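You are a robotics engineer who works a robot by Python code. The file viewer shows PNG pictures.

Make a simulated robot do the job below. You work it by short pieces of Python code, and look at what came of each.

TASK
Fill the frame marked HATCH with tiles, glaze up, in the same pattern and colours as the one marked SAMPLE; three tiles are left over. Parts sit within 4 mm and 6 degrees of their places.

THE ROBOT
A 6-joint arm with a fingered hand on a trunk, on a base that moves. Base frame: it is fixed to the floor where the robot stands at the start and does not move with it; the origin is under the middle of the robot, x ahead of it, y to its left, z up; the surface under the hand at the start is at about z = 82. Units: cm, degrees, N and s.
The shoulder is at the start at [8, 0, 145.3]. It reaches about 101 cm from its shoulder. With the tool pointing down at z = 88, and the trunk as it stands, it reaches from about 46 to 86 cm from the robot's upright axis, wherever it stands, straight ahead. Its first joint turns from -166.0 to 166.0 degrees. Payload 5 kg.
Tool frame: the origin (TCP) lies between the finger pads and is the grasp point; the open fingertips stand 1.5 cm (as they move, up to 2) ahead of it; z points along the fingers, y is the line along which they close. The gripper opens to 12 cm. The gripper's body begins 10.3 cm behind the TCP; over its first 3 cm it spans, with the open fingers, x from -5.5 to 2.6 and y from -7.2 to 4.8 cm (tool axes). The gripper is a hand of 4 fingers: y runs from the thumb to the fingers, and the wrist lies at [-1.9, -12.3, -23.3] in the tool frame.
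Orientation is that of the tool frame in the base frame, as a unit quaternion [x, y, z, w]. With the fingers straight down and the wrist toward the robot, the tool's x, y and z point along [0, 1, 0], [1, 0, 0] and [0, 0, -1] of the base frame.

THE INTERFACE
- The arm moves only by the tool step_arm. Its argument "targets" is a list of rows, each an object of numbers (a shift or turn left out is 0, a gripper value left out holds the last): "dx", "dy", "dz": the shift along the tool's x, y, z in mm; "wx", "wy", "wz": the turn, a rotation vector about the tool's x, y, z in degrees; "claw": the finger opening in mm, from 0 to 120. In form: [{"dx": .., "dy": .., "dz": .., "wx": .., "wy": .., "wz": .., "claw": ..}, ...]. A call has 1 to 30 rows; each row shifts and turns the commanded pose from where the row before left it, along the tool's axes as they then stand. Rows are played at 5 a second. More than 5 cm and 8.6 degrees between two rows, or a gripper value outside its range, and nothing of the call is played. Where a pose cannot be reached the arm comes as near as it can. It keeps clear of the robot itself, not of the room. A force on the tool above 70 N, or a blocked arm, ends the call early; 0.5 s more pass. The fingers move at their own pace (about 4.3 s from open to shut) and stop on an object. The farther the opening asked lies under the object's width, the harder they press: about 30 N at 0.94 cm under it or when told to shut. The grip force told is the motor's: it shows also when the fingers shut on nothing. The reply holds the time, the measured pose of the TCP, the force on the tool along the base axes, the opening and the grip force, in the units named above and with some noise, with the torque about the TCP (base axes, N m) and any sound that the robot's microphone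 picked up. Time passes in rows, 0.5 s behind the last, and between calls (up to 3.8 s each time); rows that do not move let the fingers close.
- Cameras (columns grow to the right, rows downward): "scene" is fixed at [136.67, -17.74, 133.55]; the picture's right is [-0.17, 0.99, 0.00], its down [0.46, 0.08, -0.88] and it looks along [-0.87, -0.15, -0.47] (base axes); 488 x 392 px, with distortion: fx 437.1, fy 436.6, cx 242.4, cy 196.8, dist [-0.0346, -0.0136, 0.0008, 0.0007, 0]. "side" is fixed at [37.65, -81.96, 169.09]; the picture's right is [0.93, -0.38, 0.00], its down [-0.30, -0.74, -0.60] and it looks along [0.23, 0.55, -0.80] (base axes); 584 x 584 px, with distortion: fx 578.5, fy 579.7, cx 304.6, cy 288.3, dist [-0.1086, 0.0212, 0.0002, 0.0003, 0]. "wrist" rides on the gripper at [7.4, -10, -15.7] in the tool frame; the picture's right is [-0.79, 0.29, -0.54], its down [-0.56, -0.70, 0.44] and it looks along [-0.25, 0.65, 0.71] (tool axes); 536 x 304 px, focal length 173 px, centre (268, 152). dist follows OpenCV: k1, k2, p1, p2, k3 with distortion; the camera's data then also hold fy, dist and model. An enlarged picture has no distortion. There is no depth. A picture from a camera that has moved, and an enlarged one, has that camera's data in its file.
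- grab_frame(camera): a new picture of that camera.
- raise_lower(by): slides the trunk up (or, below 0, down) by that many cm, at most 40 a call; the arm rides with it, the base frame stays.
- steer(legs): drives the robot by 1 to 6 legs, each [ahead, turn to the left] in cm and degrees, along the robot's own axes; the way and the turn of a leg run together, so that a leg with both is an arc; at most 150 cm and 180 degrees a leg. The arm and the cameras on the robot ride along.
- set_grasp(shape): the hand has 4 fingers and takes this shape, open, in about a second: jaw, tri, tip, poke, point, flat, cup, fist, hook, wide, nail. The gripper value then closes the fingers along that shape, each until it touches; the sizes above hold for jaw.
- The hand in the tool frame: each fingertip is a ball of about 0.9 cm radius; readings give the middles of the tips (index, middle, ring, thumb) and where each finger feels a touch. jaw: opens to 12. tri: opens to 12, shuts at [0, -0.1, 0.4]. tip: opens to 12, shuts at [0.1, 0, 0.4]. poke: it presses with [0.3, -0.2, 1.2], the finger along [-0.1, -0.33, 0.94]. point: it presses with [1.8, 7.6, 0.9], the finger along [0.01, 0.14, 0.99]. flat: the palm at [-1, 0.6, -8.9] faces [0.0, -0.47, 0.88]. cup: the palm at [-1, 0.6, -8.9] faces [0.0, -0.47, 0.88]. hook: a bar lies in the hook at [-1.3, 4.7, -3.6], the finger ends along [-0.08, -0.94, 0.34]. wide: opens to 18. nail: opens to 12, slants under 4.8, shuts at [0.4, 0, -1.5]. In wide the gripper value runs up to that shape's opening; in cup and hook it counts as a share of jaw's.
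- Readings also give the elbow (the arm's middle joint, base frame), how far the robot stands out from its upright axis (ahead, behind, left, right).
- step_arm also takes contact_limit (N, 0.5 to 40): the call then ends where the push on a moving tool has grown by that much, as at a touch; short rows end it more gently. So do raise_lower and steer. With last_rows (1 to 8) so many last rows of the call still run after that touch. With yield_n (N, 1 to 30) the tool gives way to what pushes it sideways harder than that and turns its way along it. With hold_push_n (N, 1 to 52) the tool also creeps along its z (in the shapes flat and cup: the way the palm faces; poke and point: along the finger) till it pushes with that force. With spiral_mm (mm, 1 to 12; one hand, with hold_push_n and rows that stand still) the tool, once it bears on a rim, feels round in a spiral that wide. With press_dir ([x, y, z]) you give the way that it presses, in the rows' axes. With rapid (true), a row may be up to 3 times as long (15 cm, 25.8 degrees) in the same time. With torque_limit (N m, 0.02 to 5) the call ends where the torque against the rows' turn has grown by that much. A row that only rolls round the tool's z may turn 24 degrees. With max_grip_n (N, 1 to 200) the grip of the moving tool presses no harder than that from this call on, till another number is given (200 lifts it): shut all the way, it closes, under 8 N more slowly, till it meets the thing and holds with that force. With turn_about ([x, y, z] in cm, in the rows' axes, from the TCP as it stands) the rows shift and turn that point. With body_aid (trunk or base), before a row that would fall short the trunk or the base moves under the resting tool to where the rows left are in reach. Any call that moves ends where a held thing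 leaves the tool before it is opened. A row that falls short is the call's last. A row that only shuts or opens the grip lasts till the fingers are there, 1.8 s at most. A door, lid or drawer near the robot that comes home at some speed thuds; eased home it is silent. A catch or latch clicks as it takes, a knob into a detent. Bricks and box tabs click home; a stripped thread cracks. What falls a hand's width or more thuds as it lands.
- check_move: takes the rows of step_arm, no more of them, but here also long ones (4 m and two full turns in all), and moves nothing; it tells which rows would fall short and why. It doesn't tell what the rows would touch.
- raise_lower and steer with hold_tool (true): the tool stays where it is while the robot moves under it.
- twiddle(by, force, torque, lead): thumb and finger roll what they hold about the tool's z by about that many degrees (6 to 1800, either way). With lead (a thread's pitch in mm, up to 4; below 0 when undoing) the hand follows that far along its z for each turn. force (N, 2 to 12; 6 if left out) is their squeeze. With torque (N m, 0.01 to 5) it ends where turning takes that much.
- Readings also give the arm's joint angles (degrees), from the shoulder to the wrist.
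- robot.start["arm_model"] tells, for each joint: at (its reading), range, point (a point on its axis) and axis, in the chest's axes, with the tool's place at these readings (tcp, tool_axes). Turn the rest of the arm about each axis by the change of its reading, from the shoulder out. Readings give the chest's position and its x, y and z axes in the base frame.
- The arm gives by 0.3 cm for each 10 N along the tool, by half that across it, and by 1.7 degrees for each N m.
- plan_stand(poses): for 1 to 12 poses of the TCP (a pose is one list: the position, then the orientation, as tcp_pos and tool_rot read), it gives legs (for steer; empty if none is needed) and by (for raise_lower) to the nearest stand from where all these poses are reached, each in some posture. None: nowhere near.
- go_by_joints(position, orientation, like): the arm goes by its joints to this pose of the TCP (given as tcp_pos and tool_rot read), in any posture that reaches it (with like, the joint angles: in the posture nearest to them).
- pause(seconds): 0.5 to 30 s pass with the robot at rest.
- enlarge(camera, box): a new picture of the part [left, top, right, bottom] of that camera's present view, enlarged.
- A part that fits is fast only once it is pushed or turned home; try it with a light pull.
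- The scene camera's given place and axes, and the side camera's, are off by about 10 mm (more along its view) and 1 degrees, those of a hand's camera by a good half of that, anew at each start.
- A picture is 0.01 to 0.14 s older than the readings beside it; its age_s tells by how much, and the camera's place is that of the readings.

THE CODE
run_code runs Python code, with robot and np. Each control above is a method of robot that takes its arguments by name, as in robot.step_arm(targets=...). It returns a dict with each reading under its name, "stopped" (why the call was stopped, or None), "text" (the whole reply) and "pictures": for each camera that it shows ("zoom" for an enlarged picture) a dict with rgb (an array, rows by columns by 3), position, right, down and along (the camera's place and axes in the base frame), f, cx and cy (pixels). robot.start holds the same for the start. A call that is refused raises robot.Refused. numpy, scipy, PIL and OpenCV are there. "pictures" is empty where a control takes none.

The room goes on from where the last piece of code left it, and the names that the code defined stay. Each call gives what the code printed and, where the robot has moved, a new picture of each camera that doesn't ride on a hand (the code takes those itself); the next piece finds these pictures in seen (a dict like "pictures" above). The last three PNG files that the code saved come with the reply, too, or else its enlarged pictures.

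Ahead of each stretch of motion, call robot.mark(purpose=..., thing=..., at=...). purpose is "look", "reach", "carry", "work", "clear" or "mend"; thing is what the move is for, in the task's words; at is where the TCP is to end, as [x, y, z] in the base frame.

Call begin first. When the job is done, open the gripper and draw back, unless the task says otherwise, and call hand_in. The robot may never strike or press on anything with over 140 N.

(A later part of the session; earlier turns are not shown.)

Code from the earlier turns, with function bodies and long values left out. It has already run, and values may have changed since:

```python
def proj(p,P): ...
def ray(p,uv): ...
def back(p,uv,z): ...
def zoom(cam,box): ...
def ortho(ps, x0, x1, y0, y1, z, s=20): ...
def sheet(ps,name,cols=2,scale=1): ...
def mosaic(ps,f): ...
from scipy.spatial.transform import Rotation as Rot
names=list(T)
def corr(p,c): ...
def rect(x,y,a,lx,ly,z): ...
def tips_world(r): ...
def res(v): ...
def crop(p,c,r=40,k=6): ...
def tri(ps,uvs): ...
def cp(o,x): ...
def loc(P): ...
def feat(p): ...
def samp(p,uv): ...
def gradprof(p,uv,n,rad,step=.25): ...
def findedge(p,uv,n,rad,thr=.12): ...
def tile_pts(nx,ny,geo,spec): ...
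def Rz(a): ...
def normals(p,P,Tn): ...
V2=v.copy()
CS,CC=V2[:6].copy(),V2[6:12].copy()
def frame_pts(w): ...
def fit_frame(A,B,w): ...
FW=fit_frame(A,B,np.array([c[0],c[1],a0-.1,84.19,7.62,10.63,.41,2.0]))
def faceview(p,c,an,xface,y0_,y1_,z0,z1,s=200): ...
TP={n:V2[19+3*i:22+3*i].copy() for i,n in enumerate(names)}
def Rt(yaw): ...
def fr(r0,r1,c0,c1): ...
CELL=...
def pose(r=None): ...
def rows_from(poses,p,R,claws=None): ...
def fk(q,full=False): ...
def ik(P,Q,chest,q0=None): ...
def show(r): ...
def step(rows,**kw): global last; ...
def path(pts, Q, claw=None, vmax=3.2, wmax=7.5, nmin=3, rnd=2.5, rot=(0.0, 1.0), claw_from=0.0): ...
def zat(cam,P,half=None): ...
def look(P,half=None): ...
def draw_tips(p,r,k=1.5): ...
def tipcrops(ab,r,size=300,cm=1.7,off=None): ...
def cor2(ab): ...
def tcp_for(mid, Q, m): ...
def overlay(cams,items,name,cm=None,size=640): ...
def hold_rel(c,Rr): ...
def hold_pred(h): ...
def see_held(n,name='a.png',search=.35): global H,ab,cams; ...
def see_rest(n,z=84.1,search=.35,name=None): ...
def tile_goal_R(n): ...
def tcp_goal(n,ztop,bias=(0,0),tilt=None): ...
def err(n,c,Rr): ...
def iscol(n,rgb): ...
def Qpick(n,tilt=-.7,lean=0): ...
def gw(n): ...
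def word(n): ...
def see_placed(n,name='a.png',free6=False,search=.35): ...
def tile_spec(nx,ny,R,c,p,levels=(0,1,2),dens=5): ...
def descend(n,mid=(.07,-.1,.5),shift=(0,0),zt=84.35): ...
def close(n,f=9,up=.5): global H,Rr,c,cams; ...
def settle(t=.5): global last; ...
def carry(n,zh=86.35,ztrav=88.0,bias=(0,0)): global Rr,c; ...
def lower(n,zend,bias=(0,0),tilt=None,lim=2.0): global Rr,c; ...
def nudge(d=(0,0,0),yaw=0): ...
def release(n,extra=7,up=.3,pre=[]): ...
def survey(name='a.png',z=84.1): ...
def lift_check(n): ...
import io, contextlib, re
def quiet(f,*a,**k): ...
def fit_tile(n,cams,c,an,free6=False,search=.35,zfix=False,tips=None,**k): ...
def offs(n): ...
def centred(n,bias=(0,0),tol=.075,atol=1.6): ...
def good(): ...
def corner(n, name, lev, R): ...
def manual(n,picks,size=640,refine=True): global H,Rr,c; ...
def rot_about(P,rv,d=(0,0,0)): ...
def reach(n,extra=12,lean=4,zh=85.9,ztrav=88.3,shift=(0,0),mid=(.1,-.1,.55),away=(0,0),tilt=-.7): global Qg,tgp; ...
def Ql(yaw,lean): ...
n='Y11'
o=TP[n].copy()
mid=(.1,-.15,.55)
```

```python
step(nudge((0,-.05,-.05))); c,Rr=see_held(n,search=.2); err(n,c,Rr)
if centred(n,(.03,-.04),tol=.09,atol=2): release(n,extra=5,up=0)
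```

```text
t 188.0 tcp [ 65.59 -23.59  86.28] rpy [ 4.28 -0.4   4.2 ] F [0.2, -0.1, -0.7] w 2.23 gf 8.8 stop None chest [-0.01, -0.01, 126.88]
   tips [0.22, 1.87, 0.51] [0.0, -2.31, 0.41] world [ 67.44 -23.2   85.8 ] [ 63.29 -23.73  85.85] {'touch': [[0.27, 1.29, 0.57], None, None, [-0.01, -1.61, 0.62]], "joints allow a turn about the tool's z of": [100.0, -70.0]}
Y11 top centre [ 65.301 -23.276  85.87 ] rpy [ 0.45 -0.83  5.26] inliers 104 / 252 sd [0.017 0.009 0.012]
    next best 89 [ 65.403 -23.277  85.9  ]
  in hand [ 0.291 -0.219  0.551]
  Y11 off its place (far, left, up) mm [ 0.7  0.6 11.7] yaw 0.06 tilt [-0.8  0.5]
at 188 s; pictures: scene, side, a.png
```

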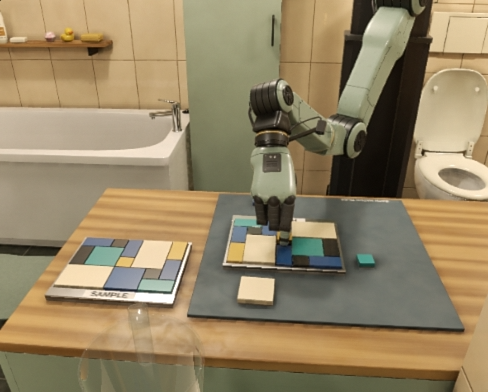

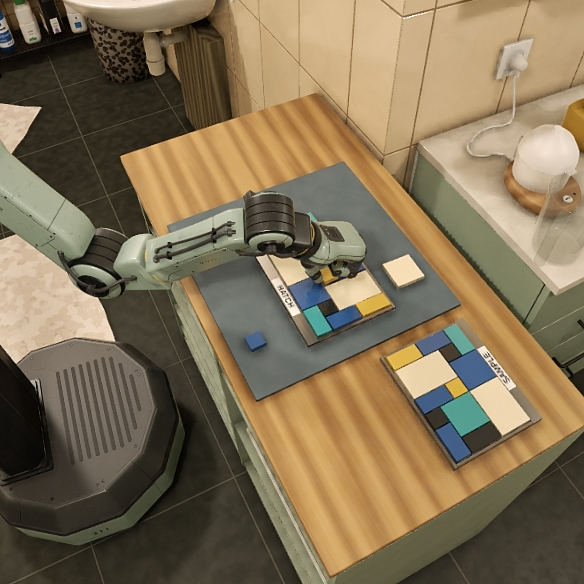

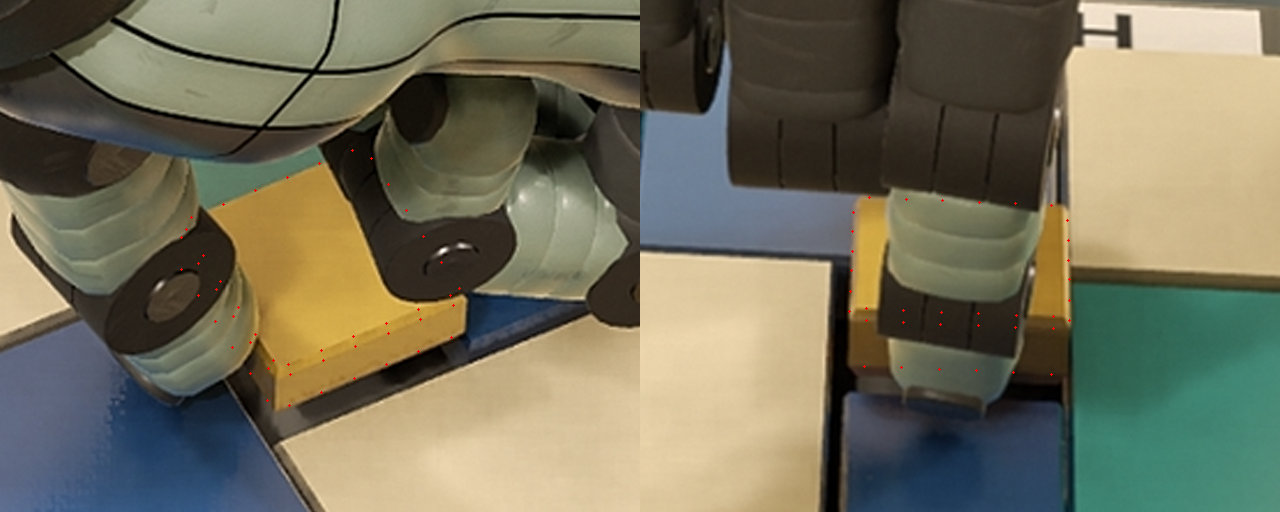

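```python
release(n,extra=5,up=0,pre=nudge((0,-.04,-.02))+[{}])
```

```text
t 190.1 tcp [ 65.63 -23.62  86.05] rpy [ 4.28 -0.4   4.2 ] F [-0.4, -1.4, -0.2] w 3.24 gf 0.0 stop None chest [-0.01, -0.01, 126.88]
   tips [0.02, 2.6, 0.5] [0.07, -2.72, 0.45] world [ 68.22 -23.37  85.57] [ 62.91 -23.72  85.59] {'mean force': [-0.1, 0.07, -0.2], "joints allow a turn about the tool's z of": [100.0, -70.0]}
Y11 top centre [ 65.245 -23.397  84.695] rpy [0.   0.   4.61] inliers 125 / 252 sd [0.008 0.004 0.   ]
    next best 97 [ 65.382 -23.385  84.695]
  Y11 off its place (far, left, up) mm [-0.  -0.5 -0.1] yaw -0.58 tilt [0. 0.]
at 190 s; pictures: scene, side, b.png
```

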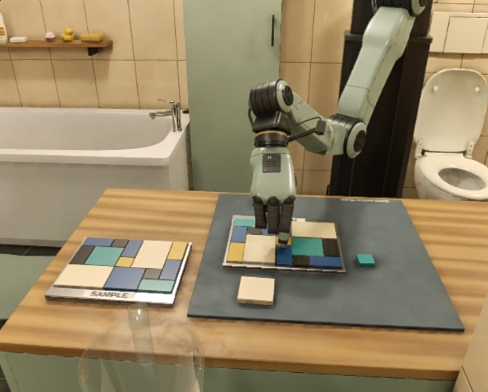

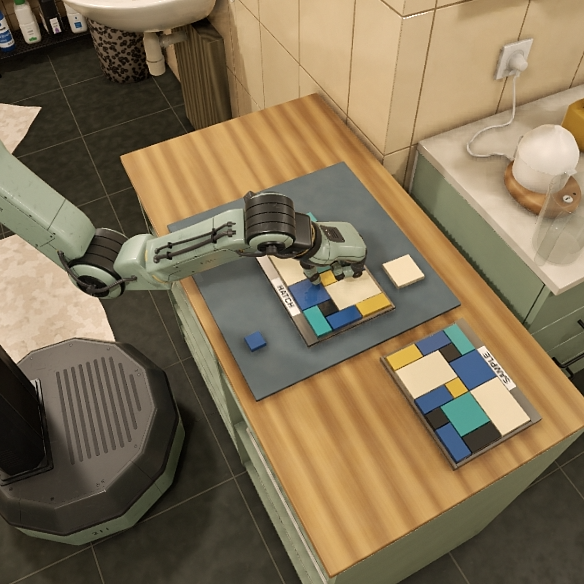

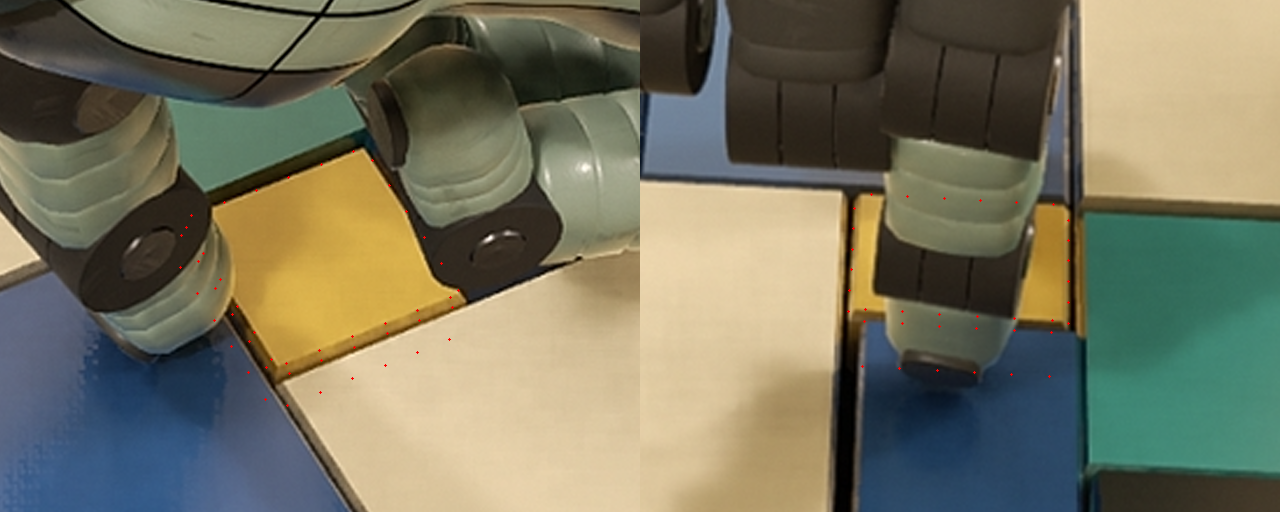

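```python
p,R=pose(); end=[63,-8,100]
rows=path([[p[0],p[1],92],end],Rt(4)@Rot.from_euler('x',-10,degrees=True).as_matrix(),claw=110,claw_from=.06,rot=(.15,1),rnd=4,vmax=3.8)
ck=robot.check_move(targets=rows)['text']; print(ck[:200])
if ck.startswith('every'):
    robot.mark(purpose='clear',thing='frame marked HATCH',at=end)
    step(rows); settle(1.0)
    for m in CELL:
        o,txt=quiet(see_placed,m,None,True); print(re.search(r'inliers \d+ / \d+',txt)[0],txt.splitlines()[-1])
    for m in('T11','C22','B11'):
        quiet(see_rest,m); print(m,'moved',TP[m]-V2[19+3*names.index(m):22+3*names.index(m)])
    a_,b_=cor2(look([*FW[:2],84.2],80)); fit_frame(a_,b_,FW.copy()); print(FW)
    ps=[corr(zoom('side',[u,v,u+130,v+130]),CS) for u in range(200,431,110) for v in range(150,380,110)]
    h=ortho(ps,53,77,-38,-9,84.7,22); s_=ortho(ps,66,90,-66,-37,84.1,22)[::-1,::-1]
    sheet([h,s_],'a.png'); sheet([zoom('scene',[215,190,355,300])],'b.png',cols=1,scale=1.6)
```

```text
every row is in reach
fingertips at the last pose, as now bent (base frame): [[65.6, -7.7, 100.0], [61.6, -9.1, 105.4], [61.3, -11.4, 106.4], [60.4, -8.2, 99.2]]
t 192.5 tcp [ 62.94  -7.78 100.03] rpy [-0.1  -9.98  3.91] F [1.3, -0.9, -0.4] w 10.82 gf 0.1 stop None chest [-0.0, -0.02, 126.87]
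   tips [-0.04, 6.23, 0.32] [0.02, -6.47, 0.46] world [ 69.12  -7.4  100.79] [56.66 -8.19 98.46] {"joints allow a turn about the tool's z of": [50.0, -40.0]}
t 193.5 tcp [ 62.93  -7.8  100.03] rpy [-0.1  -9.98  3.91] F [0.9, -0.7, -0.1] w 10.82 gf 0.0 stop None chest [-0.01, -0.01, 126.88]
   tips [-0.04, 6.23, 0.32] [0.02, -6.47, 0.46] world [ 69.11  -7.42 100.79] [56.65 -8.21 98.46] {'mean force': [0.19, 0.07, -0.11]}
inliers 320 / 504   B22 off its place (far, left, up) mm [-0.4  0.  -0.3] yaw -0.47 tilt [-0.1  0.2]
inliers 301 / 396   T12 off its place (far, left, up) mm [-0.6  0.  -0.2] yaw -0.25 tilt [ 0.  -0.1]
inliers 274 / 360   B12a off its place (far, left, up) mm [ 0.1 -0.1 -0. ] yaw 0.57 tilt [-0.1  0.3]
inliers 267 / 360   Y12 off its place (far, left, up) mm [ 0.2  0.2 -0.1] yaw -0.46 tilt [ 0.2 -0.3]
inliers 314 / 396   B12b off its place (far, left, up) mm [ 0.6  0.5 -0.1] yaw 0.05 tilt [0.  0.2]
inliers 210 / 252   D11a off its place (far, left, up) mm [ 0.5  1.1 -0. ] yaw 0.13 tilt [0.5 0.2]
inliers 162 / 252   D11b off its place (far, left, up) mm [-1.4  0.2 -0.1] yaw -0.54 tilt [-0.   0.2]
inliers 250 / 360   D12 off its place (far, left, up) mm [ 0.1 -0.1 -0.1] yaw -0.54 tilt [0.  0.1]
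inliers 353 / 504   T22 off its place (far, left, up) mm [ 1.7 -0.2 -0.1] yaw 0.01 tilt [ 0. -0.]
inliers 235 / 360   B12c off its place (far, left, up) mm [ 0.1  0.8 -0.1] yaw -0.23 tilt [0.1 0.2]
inliers 184 / 252   Y11 off its place (far, left, up) mm [-0.  -0.5 -0. ] yaw -0.56 tilt [0.1 0.2]
inliers 432 / 612   C23 off its place (far, left, up) mm [-0.8 -0.6 -0.1] yaw -0.18 tilt [0.1 0.1]
inliers 488 / 648   C0 off its place (far, left, up) mm [-0.  -0.2 -0.1] yaw 0.06 tilt [ 0.1 -0. ]
T11 moved [ 0.003 -0.006  0.006]
C22 moved [-0.005  0.012  0.041]
B11 moved [-0.     0.001  0.058]
[ 65.236 -23.338   5.187  84.196   7.612  10.624   0.409   2.003] 0.08248078940779402
[ 65.241 -23.344   5.194  84.195   7.599  10.612   0.415   2.022]
at 193 s; pictures: scene, side, a.png, b.png
```

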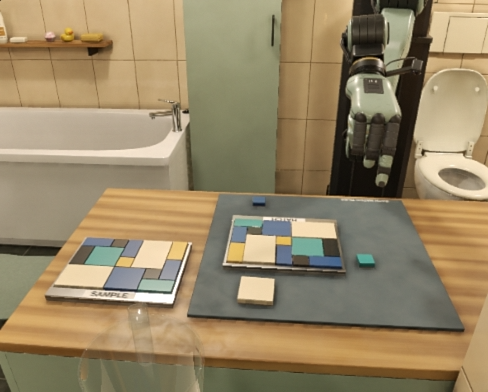

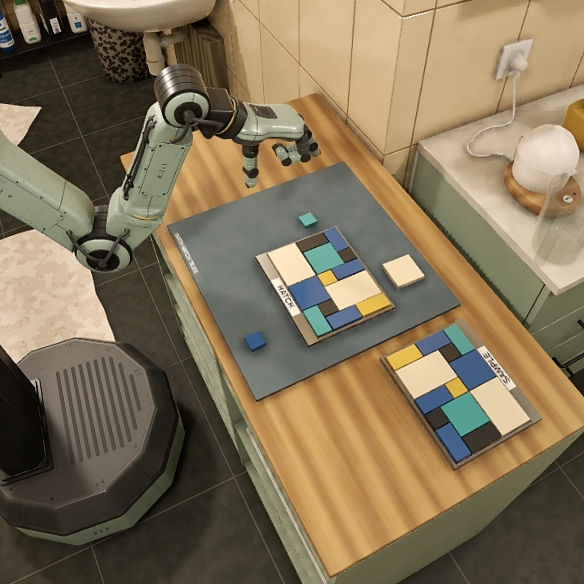

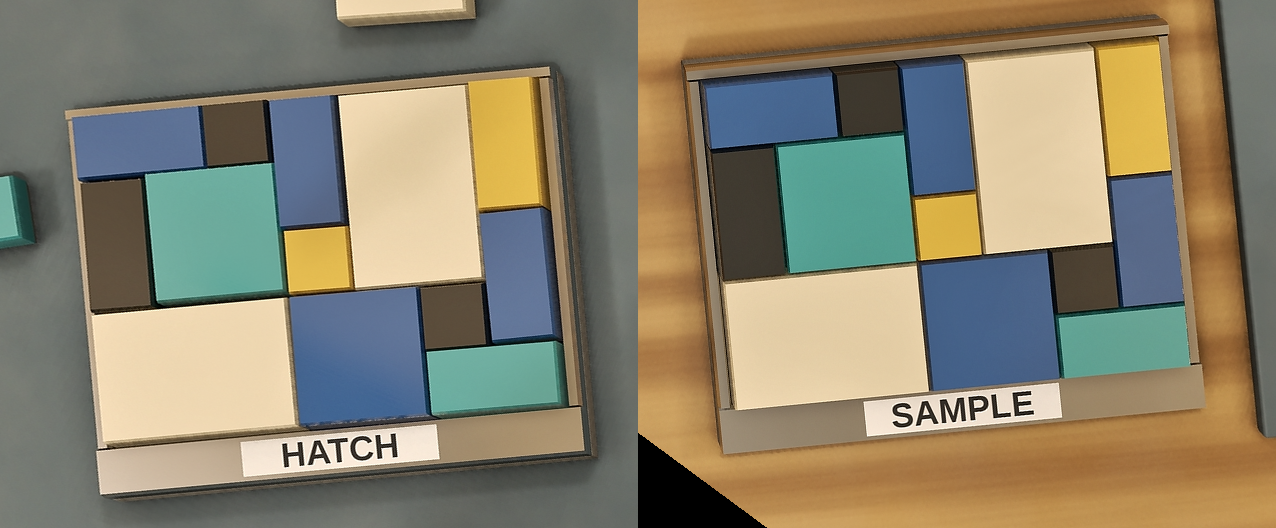

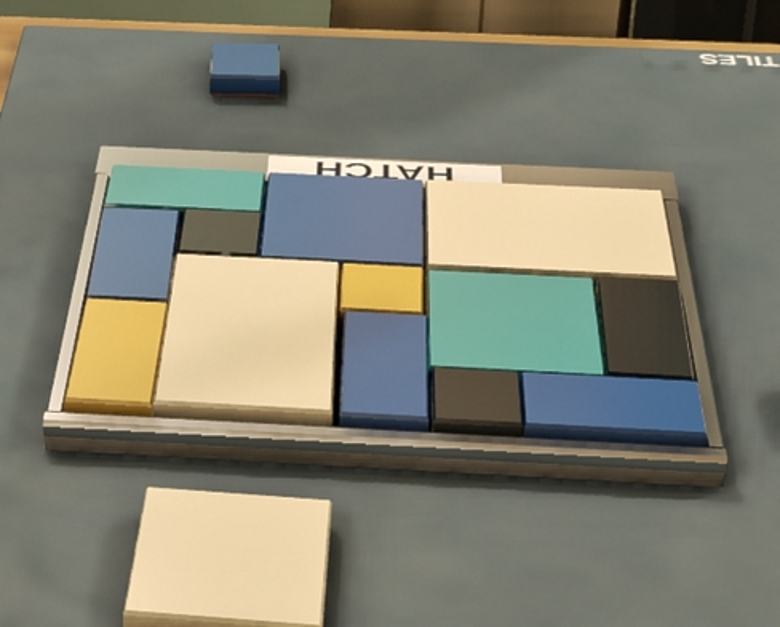

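Request:
hand_in()

```text
Handed in.
```

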